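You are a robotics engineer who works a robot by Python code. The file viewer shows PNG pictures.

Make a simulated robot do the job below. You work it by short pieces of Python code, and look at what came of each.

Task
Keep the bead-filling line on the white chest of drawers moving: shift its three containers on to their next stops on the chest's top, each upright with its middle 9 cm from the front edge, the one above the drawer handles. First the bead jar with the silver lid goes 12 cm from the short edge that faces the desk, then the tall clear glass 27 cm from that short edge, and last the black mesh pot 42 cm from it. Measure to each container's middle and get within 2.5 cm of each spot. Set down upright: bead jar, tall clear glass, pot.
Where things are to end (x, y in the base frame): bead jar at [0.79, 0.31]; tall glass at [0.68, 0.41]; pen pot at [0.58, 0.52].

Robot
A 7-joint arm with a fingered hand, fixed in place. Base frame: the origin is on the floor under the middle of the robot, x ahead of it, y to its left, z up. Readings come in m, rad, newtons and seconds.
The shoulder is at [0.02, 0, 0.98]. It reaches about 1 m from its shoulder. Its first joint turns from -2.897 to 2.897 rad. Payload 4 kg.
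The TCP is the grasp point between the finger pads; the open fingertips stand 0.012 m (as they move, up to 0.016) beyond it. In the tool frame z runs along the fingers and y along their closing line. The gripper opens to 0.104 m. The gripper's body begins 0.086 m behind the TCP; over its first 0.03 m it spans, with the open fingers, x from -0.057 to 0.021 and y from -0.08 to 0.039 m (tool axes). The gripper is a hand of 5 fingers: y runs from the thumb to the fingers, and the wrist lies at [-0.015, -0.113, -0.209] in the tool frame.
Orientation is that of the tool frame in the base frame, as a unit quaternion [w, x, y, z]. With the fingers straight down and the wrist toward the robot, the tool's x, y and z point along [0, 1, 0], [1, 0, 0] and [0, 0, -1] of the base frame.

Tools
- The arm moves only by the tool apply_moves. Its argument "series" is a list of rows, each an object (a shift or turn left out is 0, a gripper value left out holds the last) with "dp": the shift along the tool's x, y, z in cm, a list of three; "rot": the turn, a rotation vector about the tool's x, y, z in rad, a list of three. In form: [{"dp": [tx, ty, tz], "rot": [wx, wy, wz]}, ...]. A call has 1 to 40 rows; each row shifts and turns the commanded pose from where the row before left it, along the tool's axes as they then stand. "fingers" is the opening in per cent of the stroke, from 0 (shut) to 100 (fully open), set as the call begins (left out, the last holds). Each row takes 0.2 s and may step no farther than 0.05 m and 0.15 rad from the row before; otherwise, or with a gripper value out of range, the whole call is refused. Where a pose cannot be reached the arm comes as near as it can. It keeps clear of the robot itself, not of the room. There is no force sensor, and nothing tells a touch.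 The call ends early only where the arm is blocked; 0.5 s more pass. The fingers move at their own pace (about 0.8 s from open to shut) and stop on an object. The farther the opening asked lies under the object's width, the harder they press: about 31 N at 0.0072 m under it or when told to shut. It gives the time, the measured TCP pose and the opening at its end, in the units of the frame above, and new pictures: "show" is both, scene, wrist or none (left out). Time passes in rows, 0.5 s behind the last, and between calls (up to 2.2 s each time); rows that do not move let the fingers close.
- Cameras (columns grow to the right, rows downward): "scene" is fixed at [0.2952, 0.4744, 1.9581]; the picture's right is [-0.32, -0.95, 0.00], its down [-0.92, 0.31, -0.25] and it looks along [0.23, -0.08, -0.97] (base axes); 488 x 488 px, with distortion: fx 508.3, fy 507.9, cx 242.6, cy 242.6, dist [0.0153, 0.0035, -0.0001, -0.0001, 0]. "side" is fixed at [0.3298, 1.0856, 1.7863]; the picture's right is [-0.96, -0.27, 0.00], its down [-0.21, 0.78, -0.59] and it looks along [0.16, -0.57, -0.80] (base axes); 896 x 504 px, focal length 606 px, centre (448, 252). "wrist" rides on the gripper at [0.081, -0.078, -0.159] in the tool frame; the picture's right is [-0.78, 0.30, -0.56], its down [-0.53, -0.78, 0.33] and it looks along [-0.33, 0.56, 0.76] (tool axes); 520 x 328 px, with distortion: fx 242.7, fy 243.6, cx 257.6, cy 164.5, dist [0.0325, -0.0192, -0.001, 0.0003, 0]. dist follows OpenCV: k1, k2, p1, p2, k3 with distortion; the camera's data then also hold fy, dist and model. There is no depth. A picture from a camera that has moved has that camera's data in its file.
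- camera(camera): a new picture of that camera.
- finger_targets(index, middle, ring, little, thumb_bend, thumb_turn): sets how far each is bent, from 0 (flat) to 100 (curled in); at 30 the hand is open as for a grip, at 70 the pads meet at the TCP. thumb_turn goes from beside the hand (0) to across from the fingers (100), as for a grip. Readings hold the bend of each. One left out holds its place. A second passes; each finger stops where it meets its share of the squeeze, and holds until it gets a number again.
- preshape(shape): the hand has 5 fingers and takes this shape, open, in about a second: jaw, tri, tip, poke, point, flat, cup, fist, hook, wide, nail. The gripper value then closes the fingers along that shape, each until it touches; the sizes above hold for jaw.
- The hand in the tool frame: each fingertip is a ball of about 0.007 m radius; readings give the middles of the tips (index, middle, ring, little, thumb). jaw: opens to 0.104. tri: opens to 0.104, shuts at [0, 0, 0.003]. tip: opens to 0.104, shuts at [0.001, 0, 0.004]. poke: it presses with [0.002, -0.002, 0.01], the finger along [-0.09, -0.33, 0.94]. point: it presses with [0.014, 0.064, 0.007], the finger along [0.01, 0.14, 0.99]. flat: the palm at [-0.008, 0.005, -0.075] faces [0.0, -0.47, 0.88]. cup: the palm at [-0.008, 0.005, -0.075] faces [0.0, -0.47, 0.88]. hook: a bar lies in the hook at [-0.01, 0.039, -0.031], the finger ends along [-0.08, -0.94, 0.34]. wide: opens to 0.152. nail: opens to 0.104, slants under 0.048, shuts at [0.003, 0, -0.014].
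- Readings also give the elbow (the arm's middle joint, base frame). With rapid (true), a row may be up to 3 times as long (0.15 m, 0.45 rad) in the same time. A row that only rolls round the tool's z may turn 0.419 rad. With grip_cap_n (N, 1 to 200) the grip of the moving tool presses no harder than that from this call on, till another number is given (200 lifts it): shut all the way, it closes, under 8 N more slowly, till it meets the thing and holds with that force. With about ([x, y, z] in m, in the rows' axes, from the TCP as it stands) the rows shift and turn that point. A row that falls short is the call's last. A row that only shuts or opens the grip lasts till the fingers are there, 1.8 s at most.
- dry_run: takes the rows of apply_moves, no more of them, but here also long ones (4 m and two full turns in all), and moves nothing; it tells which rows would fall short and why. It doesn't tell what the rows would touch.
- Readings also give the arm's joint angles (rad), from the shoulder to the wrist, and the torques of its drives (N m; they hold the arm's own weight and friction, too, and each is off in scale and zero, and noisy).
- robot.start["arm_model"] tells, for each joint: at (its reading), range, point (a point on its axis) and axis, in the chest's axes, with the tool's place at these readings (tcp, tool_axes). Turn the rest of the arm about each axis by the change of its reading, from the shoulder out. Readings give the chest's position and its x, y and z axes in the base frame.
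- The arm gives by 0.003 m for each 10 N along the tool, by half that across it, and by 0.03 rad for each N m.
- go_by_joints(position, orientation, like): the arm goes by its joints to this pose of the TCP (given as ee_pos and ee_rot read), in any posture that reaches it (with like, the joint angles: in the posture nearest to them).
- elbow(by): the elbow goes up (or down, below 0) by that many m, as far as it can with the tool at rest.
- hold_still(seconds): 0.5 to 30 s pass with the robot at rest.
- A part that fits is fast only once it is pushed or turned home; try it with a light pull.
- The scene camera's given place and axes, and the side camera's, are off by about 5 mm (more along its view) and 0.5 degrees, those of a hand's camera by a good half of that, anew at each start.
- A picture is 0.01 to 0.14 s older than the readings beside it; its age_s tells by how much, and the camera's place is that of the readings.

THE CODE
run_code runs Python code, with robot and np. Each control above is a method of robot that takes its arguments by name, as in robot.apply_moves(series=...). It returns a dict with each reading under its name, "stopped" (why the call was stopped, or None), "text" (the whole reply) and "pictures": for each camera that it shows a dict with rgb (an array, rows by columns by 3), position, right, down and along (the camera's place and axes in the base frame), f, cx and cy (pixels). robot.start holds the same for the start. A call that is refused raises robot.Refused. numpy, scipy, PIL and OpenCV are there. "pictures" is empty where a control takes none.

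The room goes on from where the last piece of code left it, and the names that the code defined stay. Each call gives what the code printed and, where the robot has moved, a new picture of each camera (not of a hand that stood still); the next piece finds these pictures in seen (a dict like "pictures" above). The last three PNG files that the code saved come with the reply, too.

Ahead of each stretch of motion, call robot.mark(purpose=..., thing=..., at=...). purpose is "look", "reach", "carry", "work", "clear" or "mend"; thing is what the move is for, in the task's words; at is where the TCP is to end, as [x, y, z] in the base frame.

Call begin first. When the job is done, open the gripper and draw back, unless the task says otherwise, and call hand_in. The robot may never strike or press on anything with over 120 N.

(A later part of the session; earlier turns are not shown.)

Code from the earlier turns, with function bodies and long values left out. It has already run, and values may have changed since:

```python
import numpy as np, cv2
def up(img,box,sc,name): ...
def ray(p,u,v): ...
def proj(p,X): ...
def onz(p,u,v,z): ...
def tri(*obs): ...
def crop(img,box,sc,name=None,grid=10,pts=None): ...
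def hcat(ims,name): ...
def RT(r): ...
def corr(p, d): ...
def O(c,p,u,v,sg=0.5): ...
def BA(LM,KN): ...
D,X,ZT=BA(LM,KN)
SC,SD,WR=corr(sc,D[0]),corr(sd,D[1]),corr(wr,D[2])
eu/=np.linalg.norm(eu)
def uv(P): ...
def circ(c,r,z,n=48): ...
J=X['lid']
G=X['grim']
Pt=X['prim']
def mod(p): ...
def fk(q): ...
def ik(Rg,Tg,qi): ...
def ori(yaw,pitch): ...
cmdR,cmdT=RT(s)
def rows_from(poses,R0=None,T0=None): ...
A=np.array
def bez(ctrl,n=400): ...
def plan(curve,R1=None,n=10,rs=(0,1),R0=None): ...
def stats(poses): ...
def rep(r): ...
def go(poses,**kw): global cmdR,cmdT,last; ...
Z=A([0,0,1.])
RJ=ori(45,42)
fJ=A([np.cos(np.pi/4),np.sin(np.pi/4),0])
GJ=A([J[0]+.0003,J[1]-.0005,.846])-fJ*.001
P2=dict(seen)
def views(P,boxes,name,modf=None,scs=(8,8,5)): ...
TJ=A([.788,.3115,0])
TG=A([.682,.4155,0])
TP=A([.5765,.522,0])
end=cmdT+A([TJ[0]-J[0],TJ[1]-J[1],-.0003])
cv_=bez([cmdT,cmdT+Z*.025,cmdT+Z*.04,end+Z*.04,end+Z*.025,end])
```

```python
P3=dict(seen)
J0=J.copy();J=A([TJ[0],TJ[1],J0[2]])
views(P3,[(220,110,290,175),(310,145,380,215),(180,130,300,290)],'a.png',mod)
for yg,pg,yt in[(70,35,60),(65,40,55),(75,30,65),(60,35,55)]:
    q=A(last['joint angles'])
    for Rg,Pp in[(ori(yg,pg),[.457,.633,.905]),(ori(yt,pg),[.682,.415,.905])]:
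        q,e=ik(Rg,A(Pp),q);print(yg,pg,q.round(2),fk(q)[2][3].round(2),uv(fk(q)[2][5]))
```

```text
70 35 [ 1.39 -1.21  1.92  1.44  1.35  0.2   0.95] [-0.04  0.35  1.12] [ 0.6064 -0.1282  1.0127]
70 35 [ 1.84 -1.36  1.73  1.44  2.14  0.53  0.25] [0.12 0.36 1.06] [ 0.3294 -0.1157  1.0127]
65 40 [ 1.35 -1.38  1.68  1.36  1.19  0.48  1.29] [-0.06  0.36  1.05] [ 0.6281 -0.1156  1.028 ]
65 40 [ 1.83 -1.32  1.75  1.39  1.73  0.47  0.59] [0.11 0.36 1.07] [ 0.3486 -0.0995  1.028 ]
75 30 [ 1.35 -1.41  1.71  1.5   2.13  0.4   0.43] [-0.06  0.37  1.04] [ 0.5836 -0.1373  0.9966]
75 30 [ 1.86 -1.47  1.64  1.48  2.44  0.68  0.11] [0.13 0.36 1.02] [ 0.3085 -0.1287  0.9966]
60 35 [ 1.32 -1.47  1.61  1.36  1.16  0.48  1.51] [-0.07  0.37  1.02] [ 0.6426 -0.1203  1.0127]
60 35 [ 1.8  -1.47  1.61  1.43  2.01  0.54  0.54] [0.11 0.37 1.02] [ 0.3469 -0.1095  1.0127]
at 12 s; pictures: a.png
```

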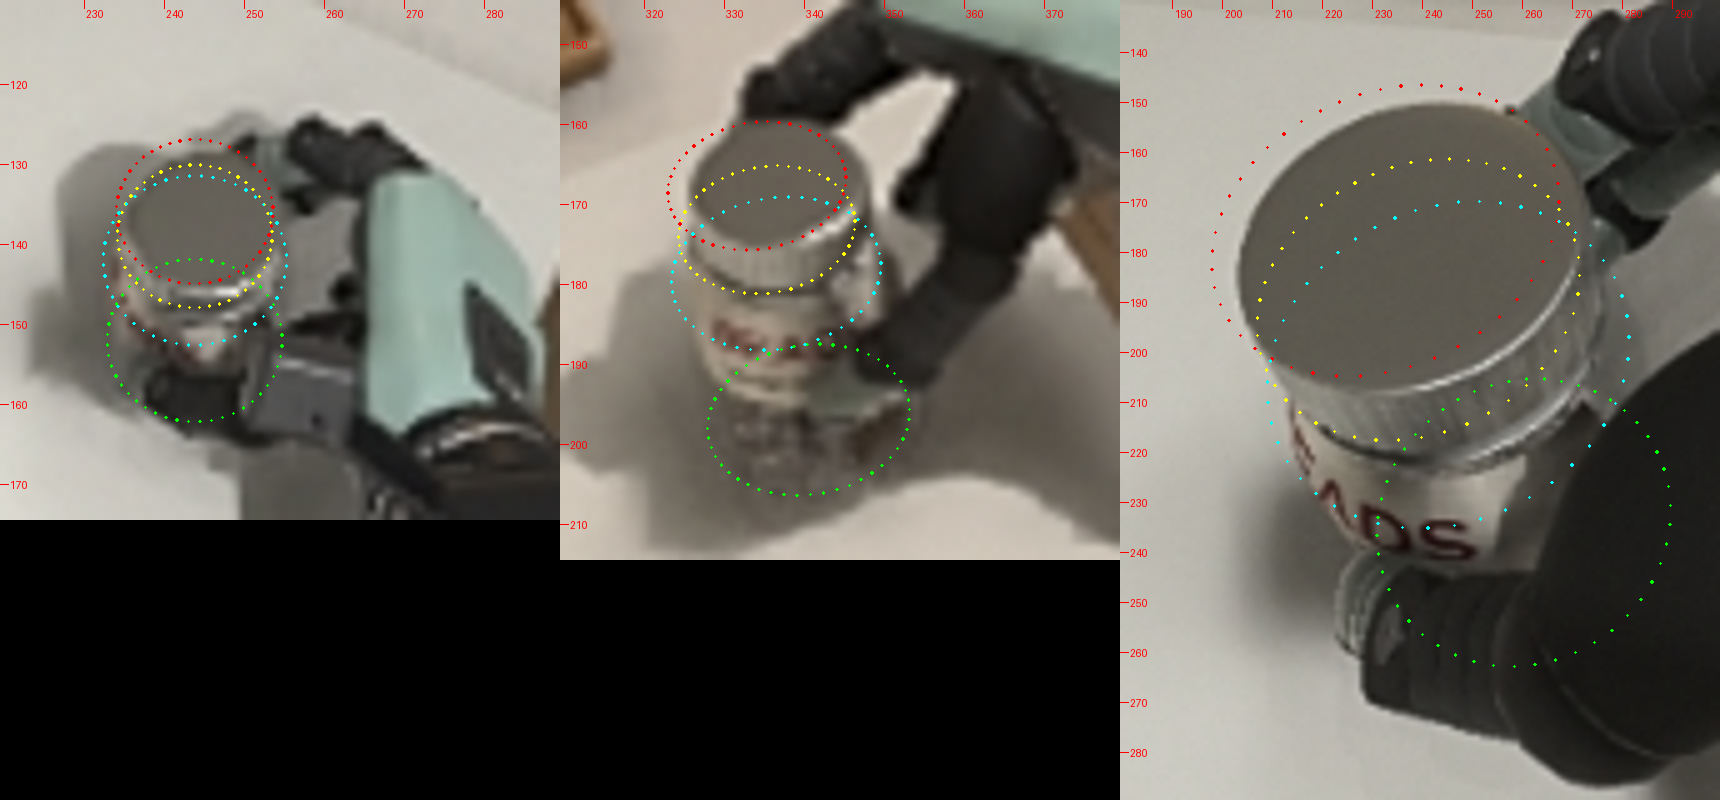

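```python
def fw(yaw):return A([np.cos(np.radians(yaw)),np.sin(np.radians(yaw)),0])
back=cmdT-RJ[:,2]*.075
RGl=ori(50,25);GG=A([G[0],G[1],.902])-fw(50)*.001
preG=GG-RGl[:,2]*.085
p1=[(cmdR,cmdT)]*2+plan(bez([cmdT,back]),n=5)
p2=plan(bez([back,back-RJ[:,2]*.05+eu*.05,preG-RGl[:,2]*.07-eu*.03,preG]),RGl,n=19)
RGt=ori(32,25);endG=A([TG[0],TG[1],.902])
rest=[(RGl,GG),(RGl,GG+Z*.03),(RGt,endG+Z*.03),(RGt,endG)]
d=robot.dry_run(series=rows_from(p1+p2+rest));print(d['text'])
q=A(last['joint angles'])
for i,(Rg,Pp) in enumerate(p1+p2+plan(bez([GG,endG]),RGt,n=10,R0=RGl)):
    q,e=ik(Rg,Pp,q)
    if i%3==0:print(i,q.round(2),uv(Pp))
assert 'every row is in reach' in d['text']
robot.mark(purpose='clear',thing='bead jar',at=[float(a) for a in back])
r=go(p1,fingers=100)
robot.mark(purpose='reach',thing='tall clear glass',at=[float(a) for a in GG])
r=go(p2)
```

```text
every row is in reach
fingertips at the last pose, as now bent (base frame): [[0.703, 0.396, 0.908], [0.698, 0.39, 0.892], [0.62, 0.384, 0.907], [0.611, 0.379, 0.898], [0.667, 0.444, 0.9]]
0 [ 2.17 -1.31  2.    1.17  1.37  0.29  0.82] [0.1175 0.0878 0.8457]
3 [ 2.15 -1.23  2.04  1.26  1.41  0.27  0.7 ] [0.1175 0.0691 0.8625]
6 [ 2.13 -1.09  2.08  1.4   1.48  0.24  0.5 ] [0.1175 0.032  0.8959]
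9 [ 2.09 -1.03  2.1   1.47  1.53  0.2   0.43] [0.1367 0.0223 0.9044]
12 [ 1.88 -0.97  2.05  1.64  1.76  0.14  0.24] [0.2089 0.0024 0.9215]
15 [ 1.58 -0.93  1.98  1.79  1.87  0.03  0.26] [ 0.323  -0.0161  0.9377]
18 [ 1.36 -0.85  2.07  1.81  1.96 -0.24  0.25] [ 0.4454 -0.0244  0.9474]
21 [ 1.28 -0.87  2.17  1.71  2.06 -0.42  0.24] [ 0.5377 -0.0158  0.9468]
24 [ 1.29 -0.93  2.22  1.62  2.11 -0.48  0.24] [0.5719 0.0032 0.9387]
27 [ 1.52 -1.08  2.33  1.35  2.18 -0.51  0.16] [0.5542 0.0822 0.902 ]
30 [ 1.65 -1.08  2.27  1.4   2.17 -0.42  0.19] [0.4231 0.0847 0.902 ]
33 [ 1.85 -1.11  2.26  1.36  2.18 -0.38  0.16] [0.2919 0.0872 0.902 ]
7 rows; max step 2.48 cm 0.0 rad
t 18.9 stopped None pos [0.7491, 0.2718, 0.8965] err [0.0009 0.0009 0.0006] rot err [-0.003 -0.003  0.006] w 0.0962
 q [2.133, -1.089, 2.087, 1.391, 1.477, 0.237, 0.499] tau [-0.15, 26.49, -10.33, -4.97, -0.06, -1.09, -0.01] elbow [0.1989, 0.2859, 1.1537]
 bend [31.0, 30.0, 95.0, 96.0, 35.0, 97.0] tips [[0.0081, 0.0571, 0.0033], [-0.0087, 0.059, 0.0034], [-0.0251, -0.007, -0.0559], [-0.0359, -0.0082, -0.0617], [0.0, -0.0592, 0.001]]
19 rows; max step 4.22 cm 0.027 rad
t 23.1 stopped None pos [0.4062, 0.5736, 0.9371] err [-0.0004  0.0002 -0.0008] rot err [-0.003 -0.004 -0.001] w 0.0962
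 q [1.293, -0.934, 2.22, 1.609, 2.121, -0.483, 0.225] tau [-0.7, 22.13, -8.11, -6.01, -0.65, -0.81, -0.04] elbow [-0.0625, 0.2956, 1.2074]
 bend [31.0, 30.0, 95.0, 96.0, 35.0, 97.0] tips [[0.0081, 0.0571, 0.0033], [-0.0087, 0.059, 0.0034], [-0.0251, -0.007, -0.0559], [-0.0359, -0.0082, -0.0617], [0.0, -0.0592, 0.001]]
at 23 s; pictures: scene, wrist, side
```

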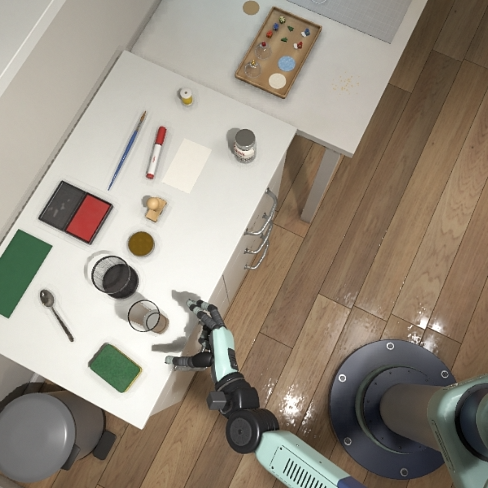

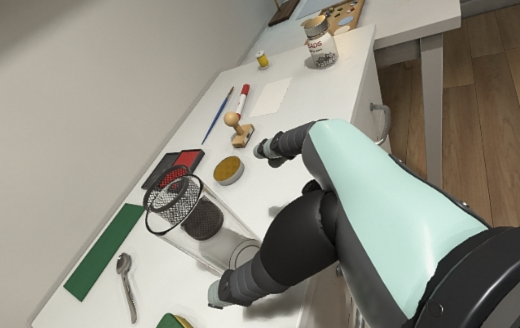

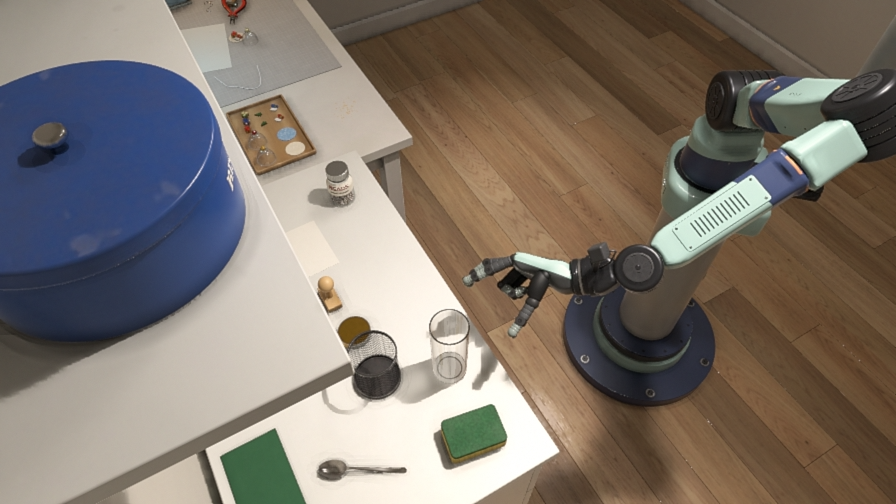

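```python
P4=dict(seen);r4=last
views(P4,[(220,110,290,175),(310,145,380,215),(290,5,360,80)],'a.png',mod,(8,8,8))
views(P4,[(110,270,240,390),(420,240,570,400),(130,130,290,310)],'b.png',mod,(5,4,4))
crop(P4['wrist']['rgb'],(130,130,290,310),6,'c.png',pts=mod(corr(P4['wrist'],D[2])))
```

```text
at 23 s; pictures: a.png, b.png, c.png
```

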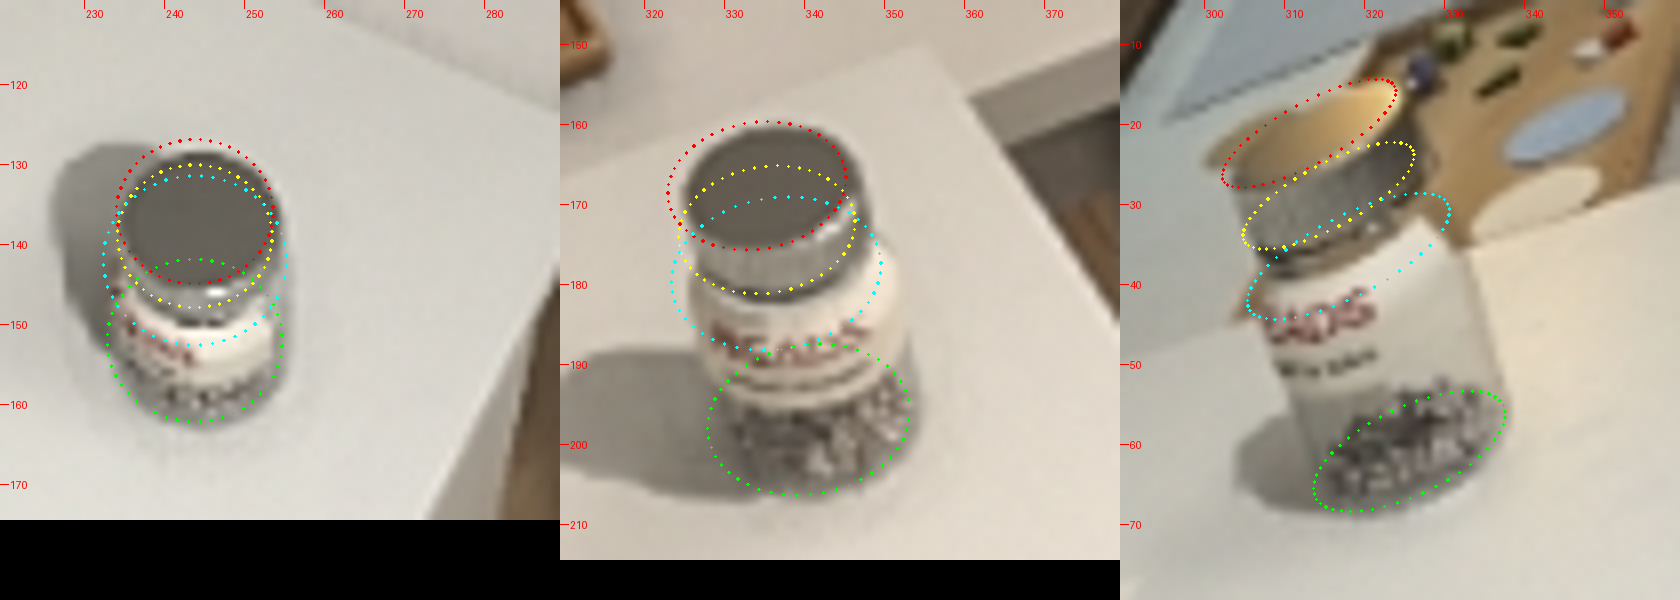

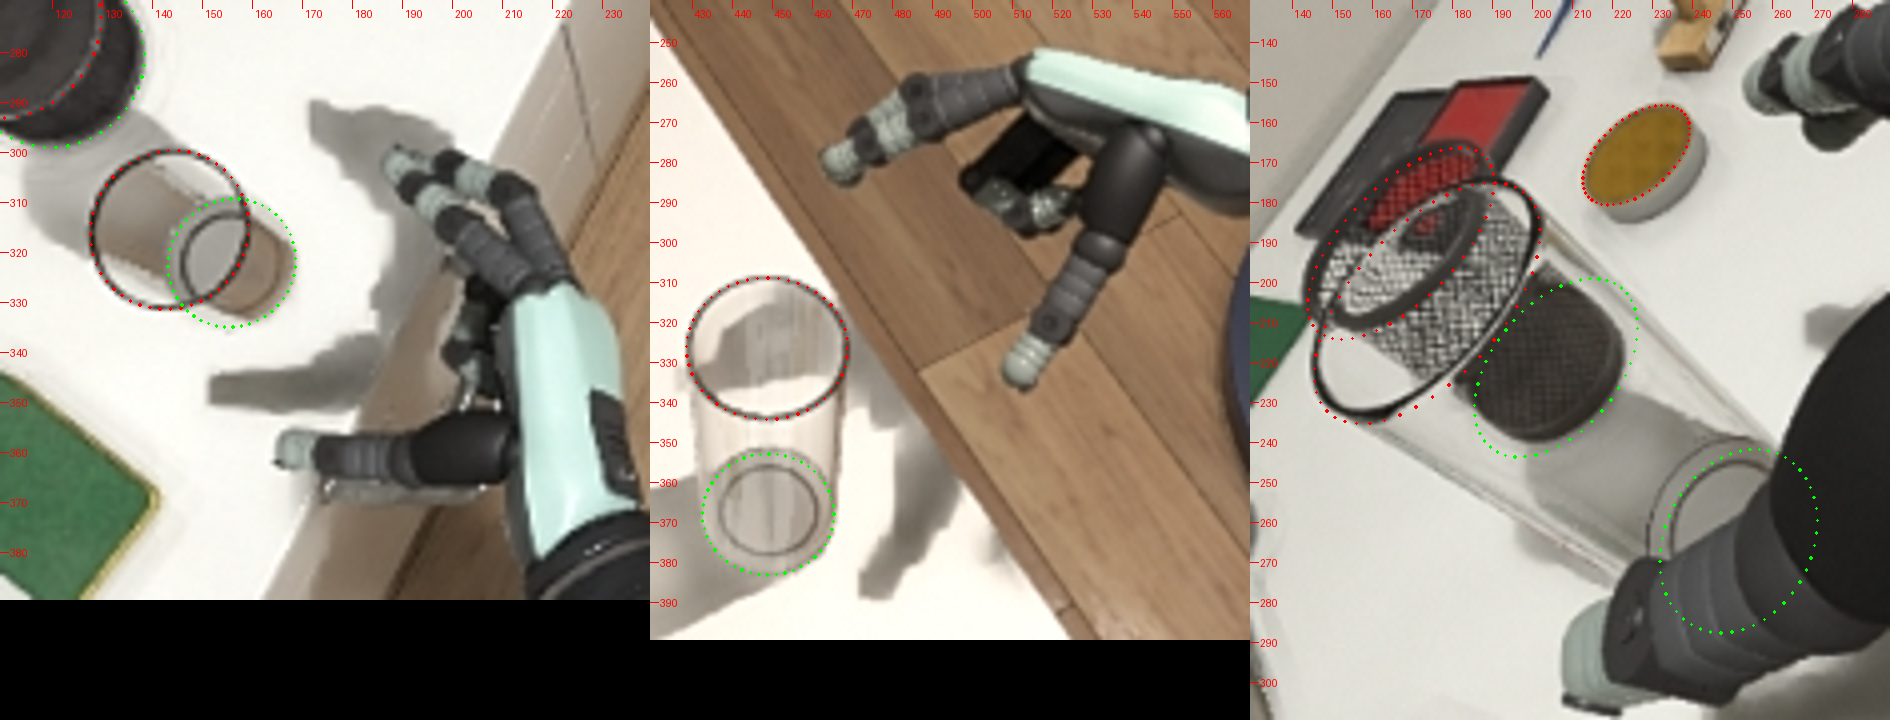

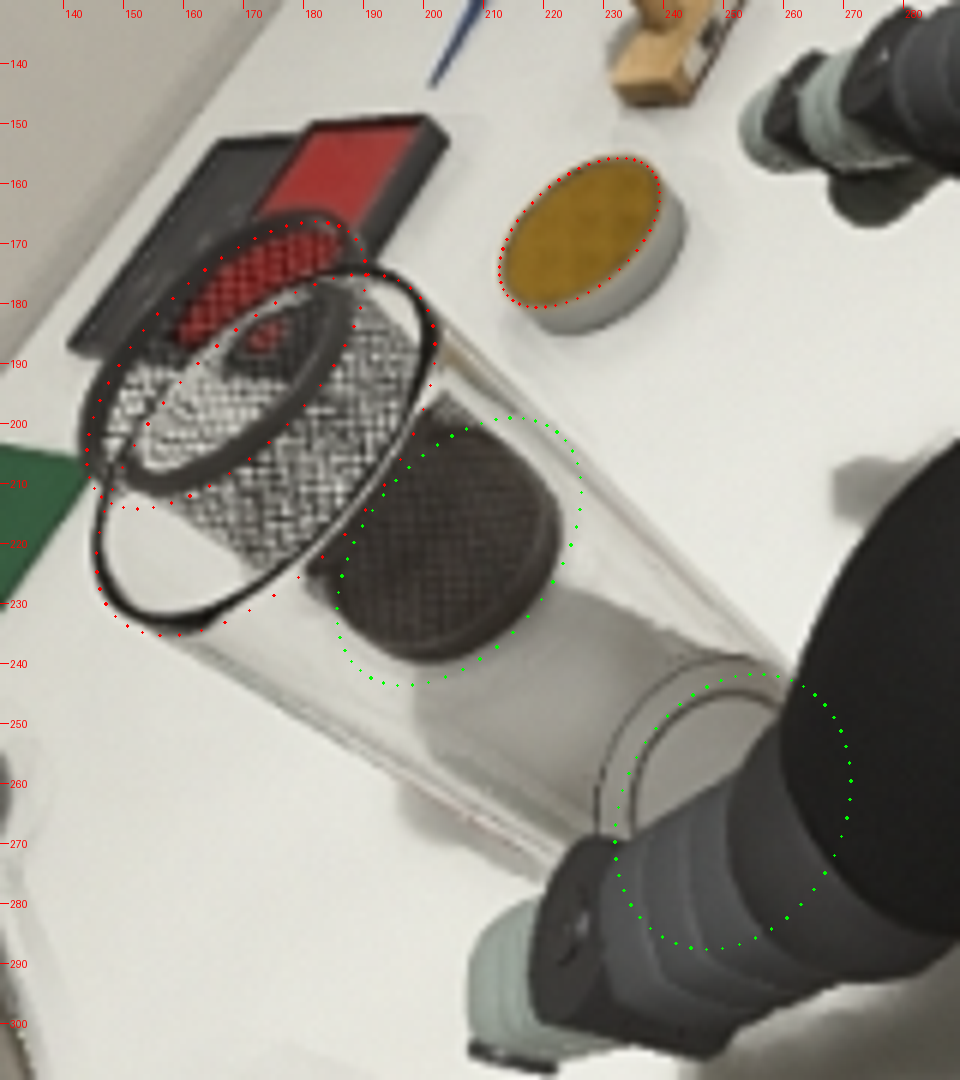

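```python
r=go(plan(bez([cmdT,GG]),n=7))
r=go([(cmdR,cmdT)],fingers=0,grip_cap_n=16)
P5={k:robot.camera(camera=k)['pictures'][k] for k in('scene','side','wrist')}
views(P5,[(110,280,210,370),(410,280,520,400),(150,100,300,300)],'a.png',mod,(6,5,4))
```

```text
7 rows; max step 2.03 cm 0.0 rad
t 27.1 stopped None pos [0.4547, 0.6319, 0.901] err [-0.0014 -0.0005 -0.001 ] rot err [-0.003 -0.004 -0.001] w 0.0962
 q [1.484, -1.087, 2.321, 1.33, 2.224, -0.518, 0.122] tau [-0.13, 25.79, -8.53, -5.72, -0.82, -0.49, -0.01] elbow [-0.0106, 0.3341, 1.157]
 bend [31.0, 30.0, 95.0, 96.0, 35.0, 97.0] tips [[0.0081, 0.0571, 0.0033], [-0.0087, 0.059, 0.0034], [-0.0251, -0.007, -0.0559], [-0.0359, -0.0082, -0.0617], [0.0, -0.0592, 0.001]]
1 rows; max step 0.0 cm 0.0 rad
t 29.6 stopped None pos [0.4543, 0.632, 0.9008] err [-0.0018 -0.0004 -0.0012] rot err [-0.004 -0.004 -0.002] w 0.0643
 q [1.482, -1.087, 2.321, 1.33, 2.222, -0.518, 0.124] tau [1.15, 26.53, -8.66, -5.32, -0.68, -0.73, -0.03] elbow [-0.0106, 0.3341, 1.157]
 bend [41.0, 46.0, 99.0, 100.0, 51.0, 100.0] tips [[0.0078, 0.0418, 0.0072], [-0.0092, 0.0392, 0.004], [-0.0254, -0.0068, -0.0614], [-0.0359, -0.0081, -0.0673], [0.0006, -0.0319, 0.0026]]
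at 30 s; pictures: scene, wrist, side, a.png
```

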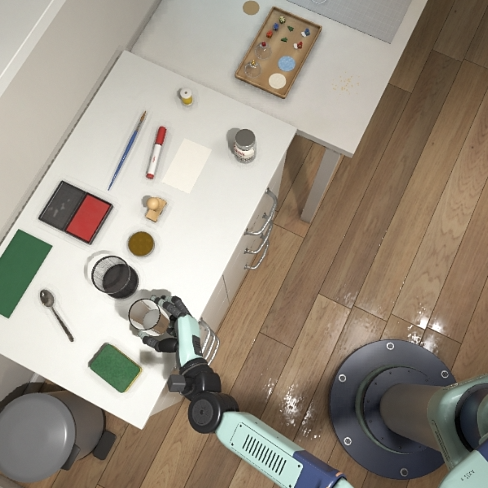

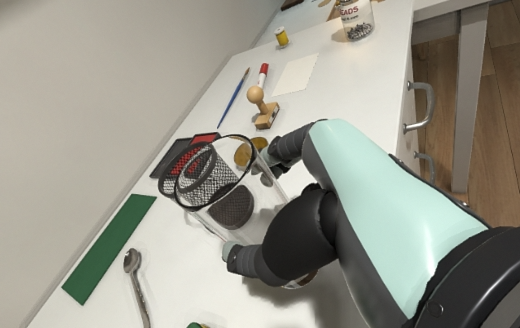

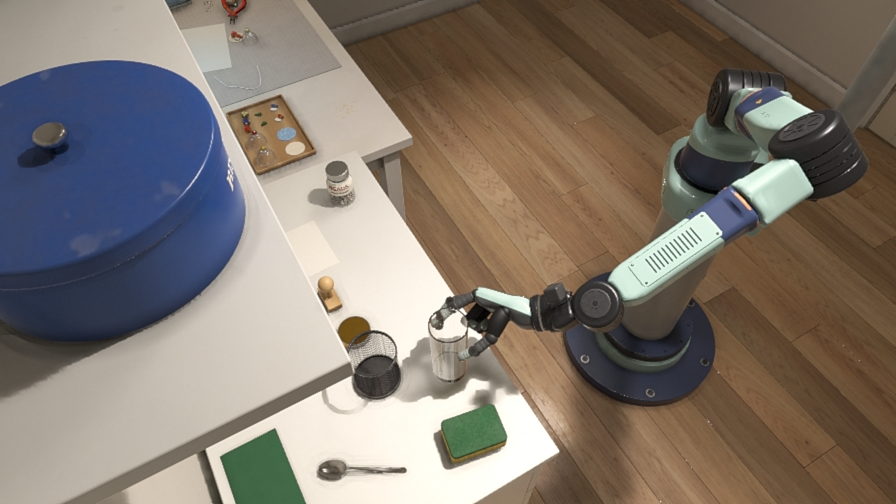

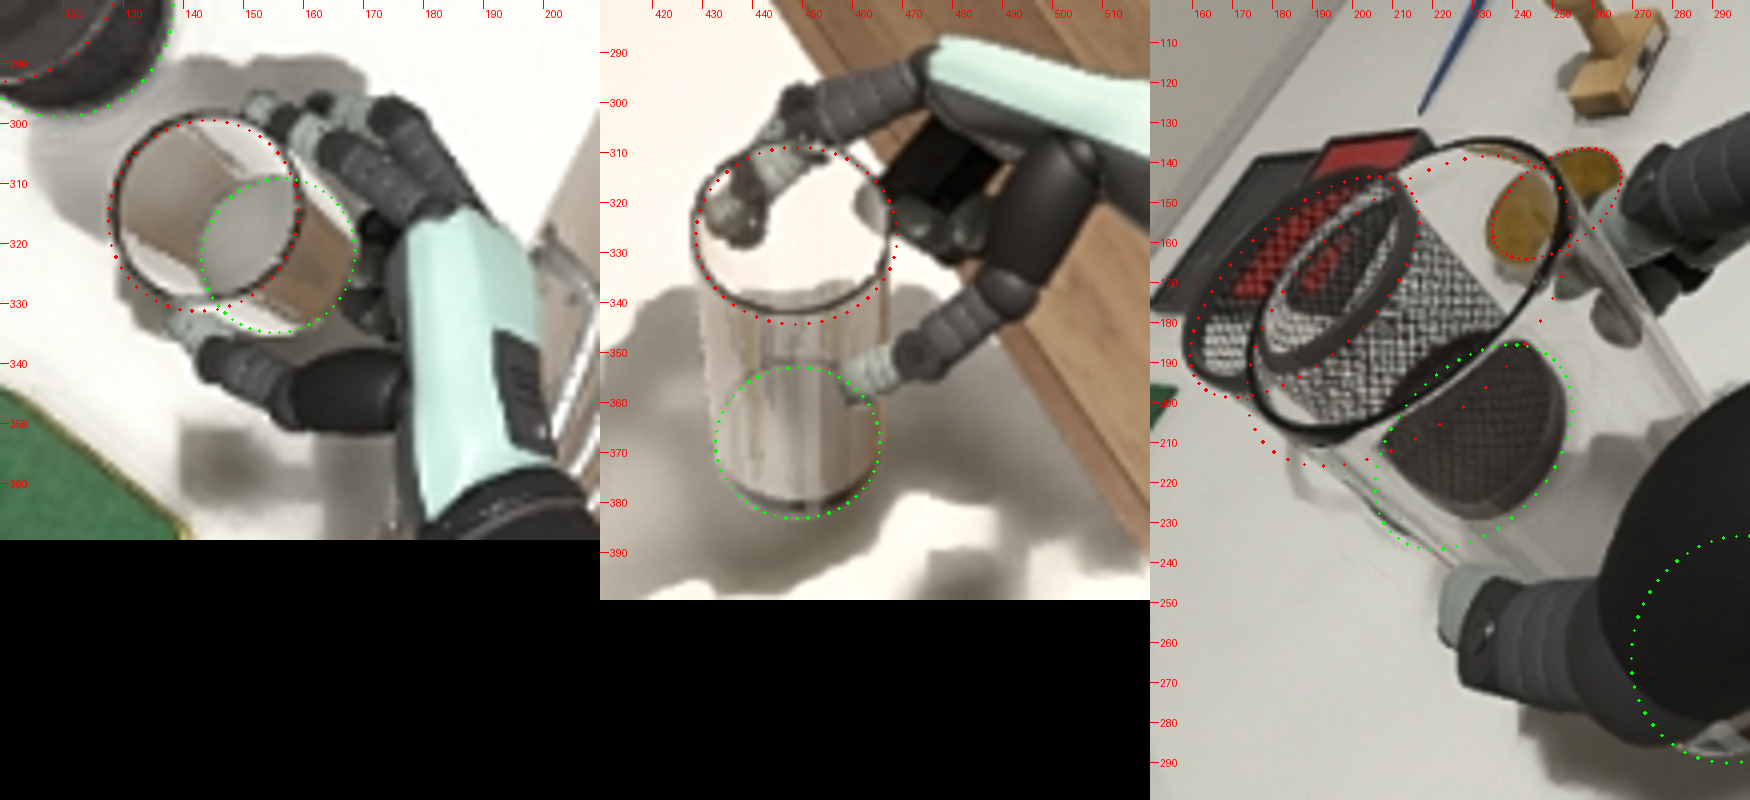

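```python
r5=last
Gn,e=tri((SC,143.3,314.2),(SD,448.0,324.7));print(Gn,e)
Rm,Tm=RT(r5)
off=A([Gn[0],Gn[1],Tm[2]])-Tm;print(off)
RGt=ori(38,25)
dR=RGt@RGl.T
end=A([TG[0],TG[1],0])-dR@off;end[2]=Tm[2]-.0002
robot.mark(purpose='carry',thing='tall clear glass',at=[float(a) for a in end])
cv_=bez([cmdT,cmdT+Z*.03,cmdT+Z*.04,cmdT+Z*.04,end+Z*.04,end+Z*.04,end+Z*.03,end],1000)
ps=plan(cv_,RGt,n=22,rs=(.08,.9))
print([uv(p[1]).tolist() for p in ps])
d=robot.dry_run(series=rows_from(ps));assert 'every row is in reach' in d['text']
r=go(ps)
```

```text
[0.4584 0.6323 0.9514] [0.0001, 0.0001]
[0.0041 0.0003 0.    ]
[[0.5796, 0.0817, 0.9032], [0.5796, 0.0817, 0.9073], [0.5794, 0.0817, 0.9146], [0.5762, 0.0818, 0.9248], [0.564, 0.0819, 0.9318], [0.5468, 0.0821, 0.9353], [0.5263, 0.0823, 0.9373], [0.5033, 0.0826, 0.9385], [0.4782, 0.0829, 0.9392], [0.4518, 0.0832, 0.9396], [0.4246, 0.0835, 0.9396], [0.3975, 0.0838, 0.9393], [0.3711, 0.0841, 0.9387], [0.346, 0.0844, 0.9378], [0.323, 0.0846, 0.9363], [0.3025, 0.0848, 0.9342], [0.2853, 0.085, 0.9306], [0.2732, 0.0852, 0.9234], [0.27, 0.0852, 0.9132], [0.2698, 0.0852, 0.9059], [0.2698, 0.0852, 0.9018], [0.2698, 0.0852, 0.9006]]
22 rows; max step 2.71 cm 0.029 rad
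t 34.3 stopped None pos [0.6786, 0.4165, 0.9011] err [0.0007 0.0004 0.0005] rot err [0.001 0.    0.002] w 0.0632
 q [1.836, -1.155, 2.129, 1.407, 2.143, -0.178, 0.239] tau [-0.24, 24.79, -9.59, -5.11, -0.3, -0.66, 0.05] elbow [0.1142, 0.3352, 1.1332]
 bend [41.0, 45.0, 100.0, 100.0, 52.0, 100.0] tips [[0.0078, 0.0418, 0.0072], [-0.0092, 0.0392, 0.004], [-0.0253, -0.0042, -0.0652], [-0.0377, -0.0061, -0.0714], [0.0001, -0.0321, 0.0022]]
at 34 s; pictures: scene, wrist, side
```

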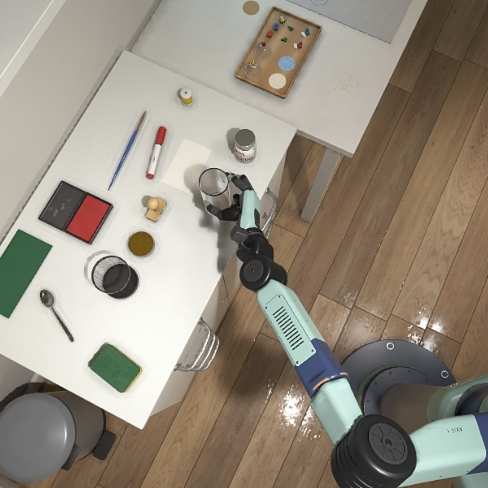

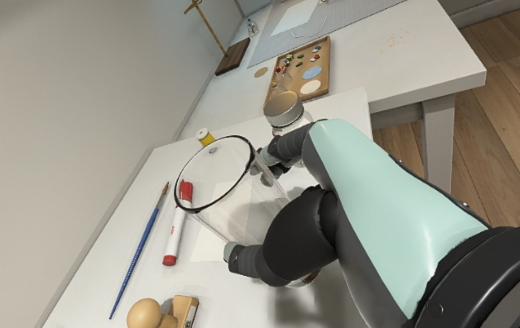

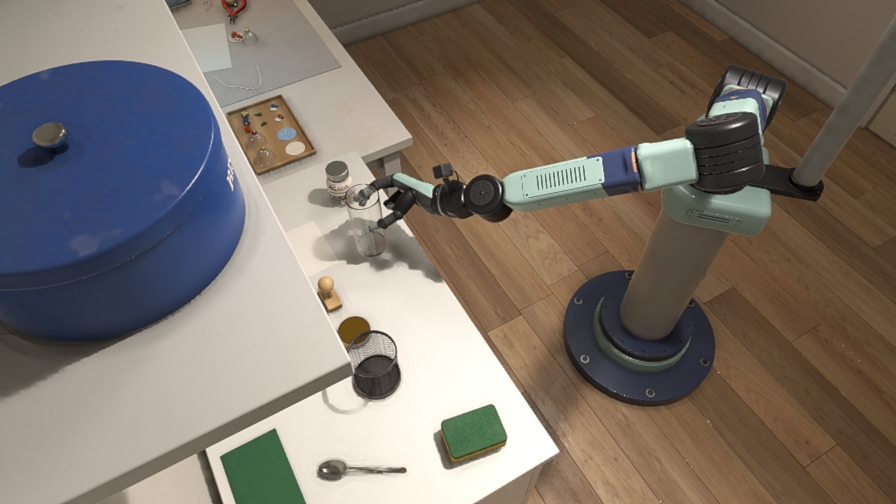

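```python
P6=dict(seen);G0=G.copy();G=A([TG[0],TG[1],G0[2]])
views(P6,[(185,155,265,235),(335,170,425,270),(150,100,330,300)],'a.png',mod,(7,6,4))
```

```text
at 34 s; pictures: a.png
```

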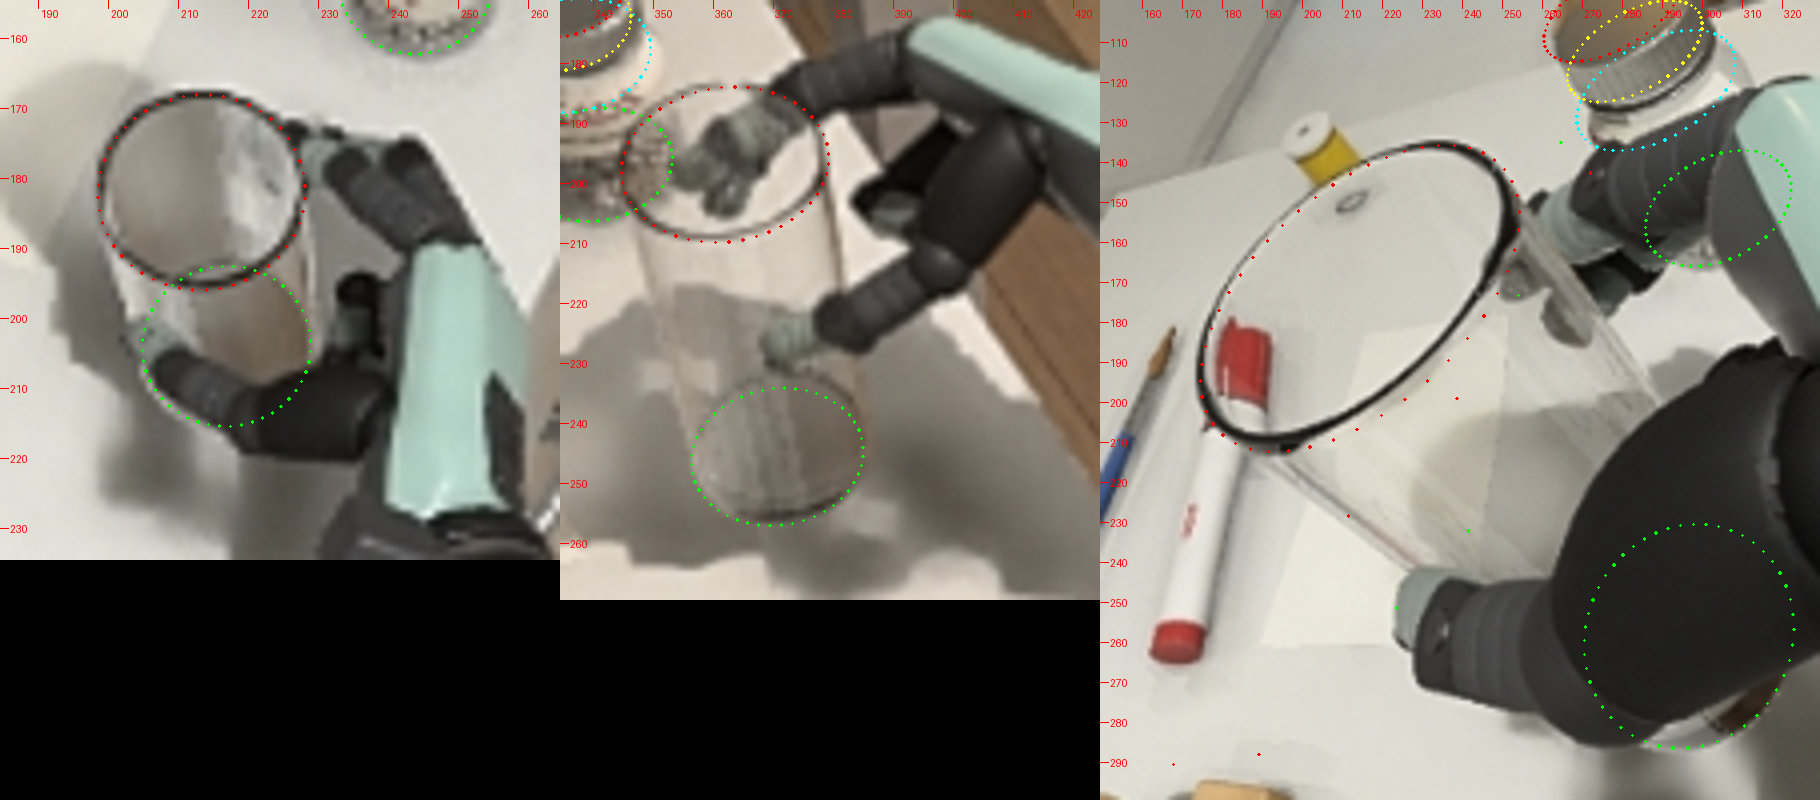

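```python
R4,T4=RT(r4)
def toolpts(P):return A(P)@R4.T+T4
guess=[[.008,.057,.003],[.011,.051,-.015],[.014,.044,-.037],[.014,.031,-.075],[-.009,.059,.003],[-.008,.061,-.018],[-.007,.058,-.043],[0,-.059,.001],[0,-.052,-.02],[0,-.042,-.05],[-.025,.015,-.045]]
g=toolpts(guess)
hcat([crop(P4['scene']['rgb'],(155,285,235,375),10,pts=[(proj(SC,g),'red')]),crop(P4['side']['rgb'],(455,245,555,345),9,pts=[(proj(SD,g),'red')])],'a.png')
```

```text
at 34 s; pictures: a.png
```

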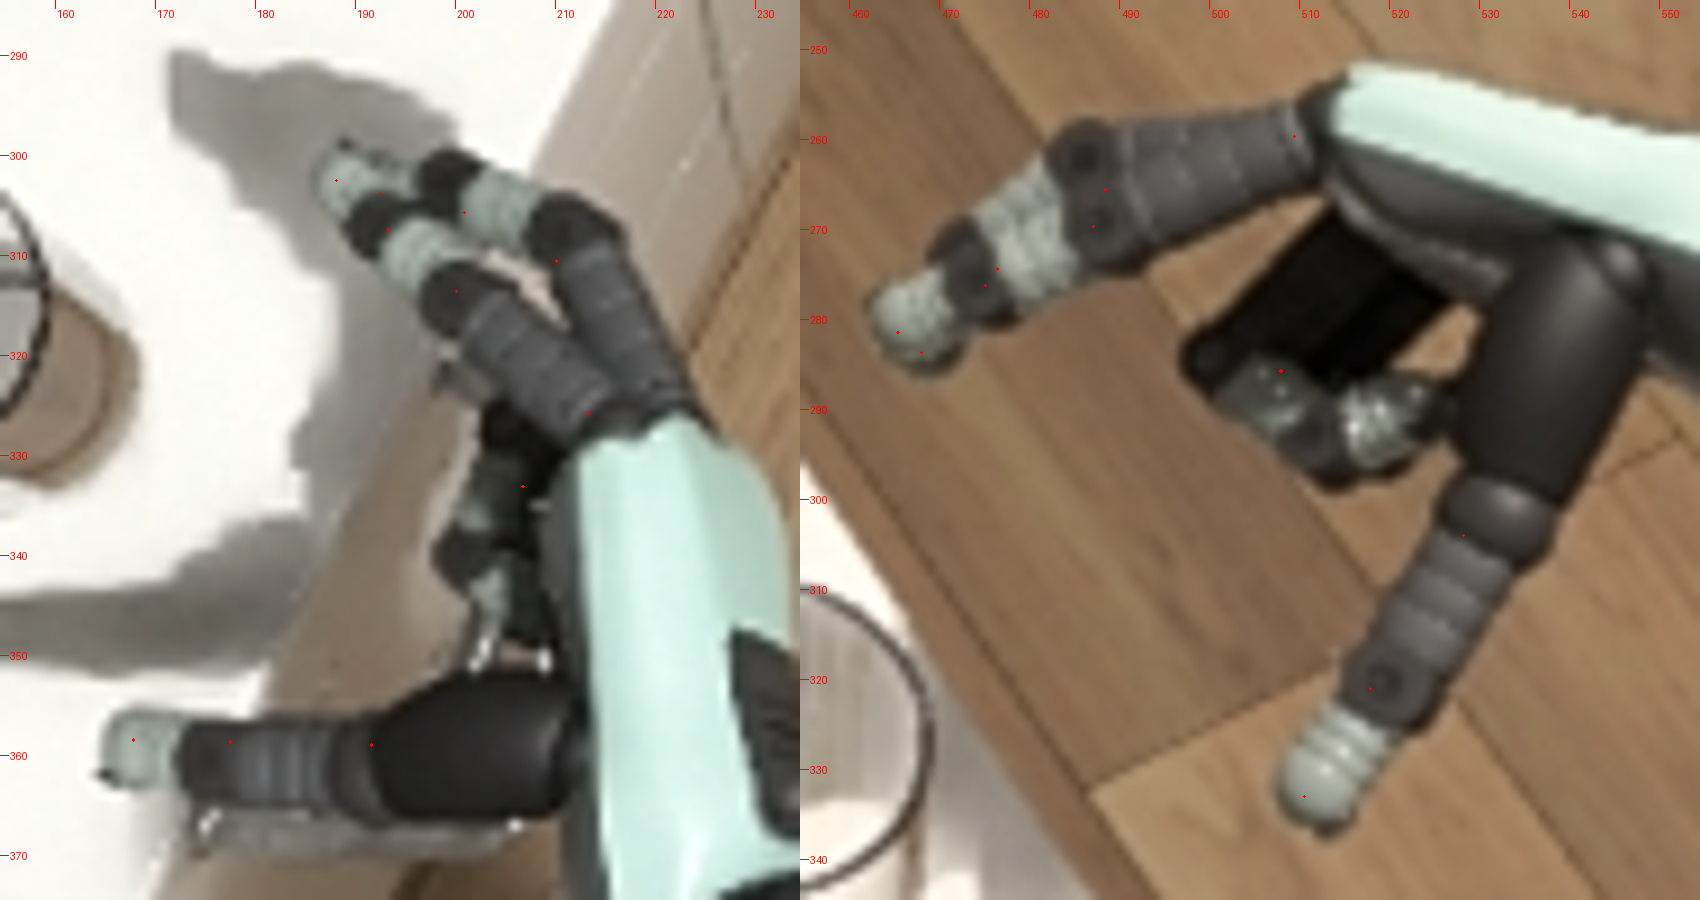

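```python
for nm,a,b in[('ringDIP',(200.9,339.7),(512.8,294.3)),('ringPIP',(205.8,327.7),(501,284.8)),('idxPIP',(200,314.3),(487.5,269.5)),('idxDIP',(192.3,307),(475,276.5)),('thumbIP',(175.5,360),(520,321.5)),('ringtip',(203.5,345),(518,292))]:
    Pp,e=tri((SC,*a),(SD,*b));print(nm,((Pp-T4)@R4).round(4),e,'fwd',((Pp-T4)@fw(50)).round(4))
q=A(last['joint angles'])
for yp,pp,yt in[(55,28,50),(60,30,50),(50,25,45)]:
    for Rg,Pp in[(ori(yp,pp),[.573,.6845,.866]),(ori(yt,pp),[.576,.522,.866])]:
        q_,e=ik(Rg,A(Pp),q);print(yp,pp,q_.round(2),round(e,3),fk(q_)[2][3].round(2),uv(fk(q_)[2][5]))
```

```text
ringDIP [-0.0217 -0.0024 -0.0409] [0.0013, 0.0013] fwd -0.0463
ringPIP [-0.0257  0.0246 -0.0374] [0.0003, 0.0003] fwd -0.0448
idxPIP [ 0.0153  0.0429 -0.0378] [0.0003, 0.0003] fwd -0.0279
idxDIP [ 0.0132  0.0504 -0.0142] [0.0008, 0.0008] fwd -0.0074
thumbIP [ 0.0064 -0.0563 -0.0216] [0.0011, 0.0011] fwd -0.0168
ringtip [-0.0192 -0.0084 -0.051 ] [0.0008, 0.0008] fwd -0.0543
55 28 [ 1.85 -1.26  2.51  0.87  2.29 -0.48 -0.18] 0.001 [0.12 0.35 1.1 ] [ 0.6123 -0.0073  0.951 ]
55 28 [ 1.62 -1.21  2.1   1.46  2.13 -0.12  0.28] 0.0 [0.04 0.36 1.12] [ 0.5133 -0.1125  0.951 ]
60 30 [ 1.88 -1.22  2.55  0.92  2.25 -0.39 -0.23] 0.001 [0.13 0.34 1.11] [ 0.5946 -0.0104  0.9576]
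60 30 [ 1.66 -1.15  2.19  1.45  2.11 -0.17  0.2 ] 0.0 [0.05 0.35 1.14] [ 0.5135 -0.1095  0.9576]
50 25 [ 1.83 -1.3   2.47  0.82  2.33 -0.58 -0.1 ] 0.001 [0.11 0.35 1.08] [ 0.6298 -0.0038  0.9408]
50 25 [ 1.62 -1.21  2.15  1.43  2.16 -0.25  0.31] 0.0 [0.04 0.36 1.11] [ 0.5304 -0.1076  0.9408]
at 34 s; pictures: none, as the robot has not moved
```

```python
HP=A(guess+[[-.026,.025,-.037],[-.022,-.002,-.041],[-.045,.02,-.05],[0,-.03,-.08],[.02,.035,-.09],[.081,-.078,-.159],[-.015,-.113,-.209]])
def clear(poses,c,r,top):
    m=[]
    for Rg,Pp in poses:
        W=HP@Rg.T+Pp;dh=np.linalg.norm(W[:,:2]-A(c)[:2],axis=1)-r;dv=W[:,2]-top
        m.append((np.where(dv>0,np.hypot(np.maximum(dh,0),dv),dh)-.009).min())
    return np.round(m,3)
back=cmdT-RGt[:,2]*.08
RP=ori(55,27);GP=A([Pt[0],Pt[1],.866])-fw(55)*.003
preP=GP-RP[:,2]*.085
p1=[(cmdR,cmdT)]*2+plan(bez([cmdT,back]),n=5)
p2=plan(bez([back,back-RGt[:,2]*.02+eu*.08,preP-RP[:,2]*.13,preP]),RP,n=15)
RPt=ori(50,27);endP=A([TP[0],TP[1],.866])-fw(50)*.003
rest=[(RP,GP),(RP,GP+Z*.03),(RPt,endP+Z*.03),(RPt,endP)]
print(clear(p1+p2,G,.032,.95));print(clear(p2+rest[:1],Pt,.04,.893));print(clear(rest,G,.032,.95))
d=robot.dry_run(series=rows_from(p1+p2+rest));print(d['text'])
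assert 'every row is in reach' in d['text'] and clear(p2,G,.032,.95).min()>.02
robot.mark(purpose='clear',thing='tall clear glass',at=[float(a) for a in back])
r=go(p1,fingers=100)
robot.mark(purpose='reach',thing='black mesh pot',at=[float(a) for a in GP])
r=go(p2)
```

```text
[0.008 0.008 0.01  0.017 0.029 0.042 0.047 0.046 0.043 0.04  0.038 0.041
 0.051 0.069 0.091 0.111 0.128 0.137 0.144 0.147 0.148 0.149]
[0.22  0.216 0.208 0.198 0.185 0.17  0.155 0.138 0.12  0.101 0.083 0.068
 0.055 0.048 0.046 0.001]
[0.177 0.177 0.048 0.048]
every row is in reach
fingertips at the last pose, as now bent (base frame): [[0.612, 0.501, 0.87], [0.604, 0.495, 0.856], [0.526, 0.47, 0.873], [0.518, 0.463, 0.865], [0.551, 0.543, 0.864]]
7 rows; max step 2.64 cm 0.0 rad
t 37.0 stopped None pos [0.6208, 0.3726, 0.9334] err [ 0.      0.0012 -0.001 ] rot err [0.004 0.001 0.001] w 0.1027
 q [1.628, -1.134, 1.913, 1.677, 2.115, -0.017, 0.335] tau [-0.51, 22.65, -11.19, -3.6, -0.27, -1.0, -0.05] elbow [0.0408, 0.3432, 1.1385]
 bend [31.0, 30.0, 95.0, 96.0, 30.0, 97.0] tips [[0.0087, 0.0575, 0.0036], [-0.0081, 0.0583, 0.0043], [-0.0251, -0.0071, -0.0564], [-0.0364, -0.0083, -0.0615], [0.0003, -0.0592, 0.0022]]
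15 rows; max step 3.41 cm 0.034 rad
t 40.4 stopped None pos [0.5272, 0.6202, 0.9027] err [-0.0003  0.0001 -0.0019] rot err [-0.    -0.    -0.005] w 0.1027
 q [1.63, -1.096, 2.304, 1.286, 2.19, -0.321, 0.049] tau [0.25, 26.92, -7.91, -6.75, -0.63, -0.44, -0.07] elbow [0.0406, 0.3366, 1.1565]
 bend [31.0, 30.0, 95.0, 96.0, 30.0, 97.0] tips [[0.0087, 0.0575, 0.0036], [-0.0081, 0.0583, 0.0043], [-0.0251, -0.0071, -0.0564], [-0.0364, -0.0083, -0.0615], [0.0003, -0.0592, 0.0022]]
at 40 s; pictures: scene, wrist, side
```

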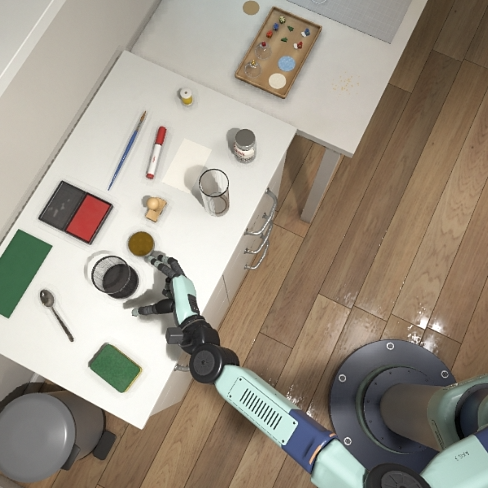

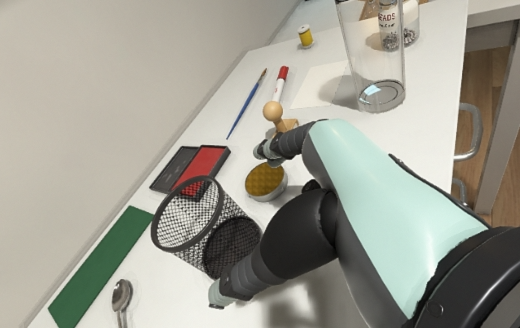

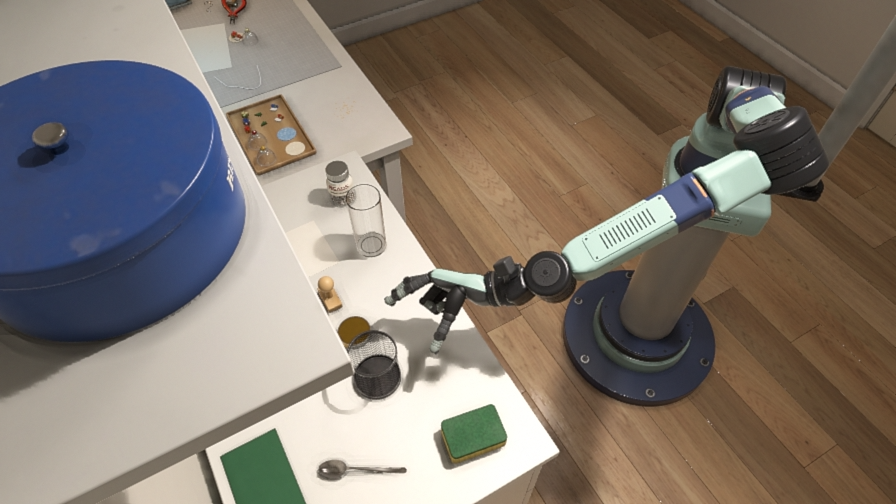

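```python
P7=dict(seen);r7=last;W7=corr(P7['wrist'],D[2])
crop(P7['wrist']['rgb'],(135,150,295,310),6,'a.png',pts=mod(W7))
R7,T7=RT(r7);tp=A(r7['fingertips'])@R7.T+T7
hcat([crop(P7['scene']['rgb'],(80,225,200,335),7,pts=[(proj(SC,tp),'cyan')]+mod(SC)),crop(P7['side']['rgb'],(335,265,475,405),6,pts=[(proj(SD,tp),'cyan')]+mod(SD))],'b.png')
```

```text
at 40 s; pictures: a.png, b.png
```

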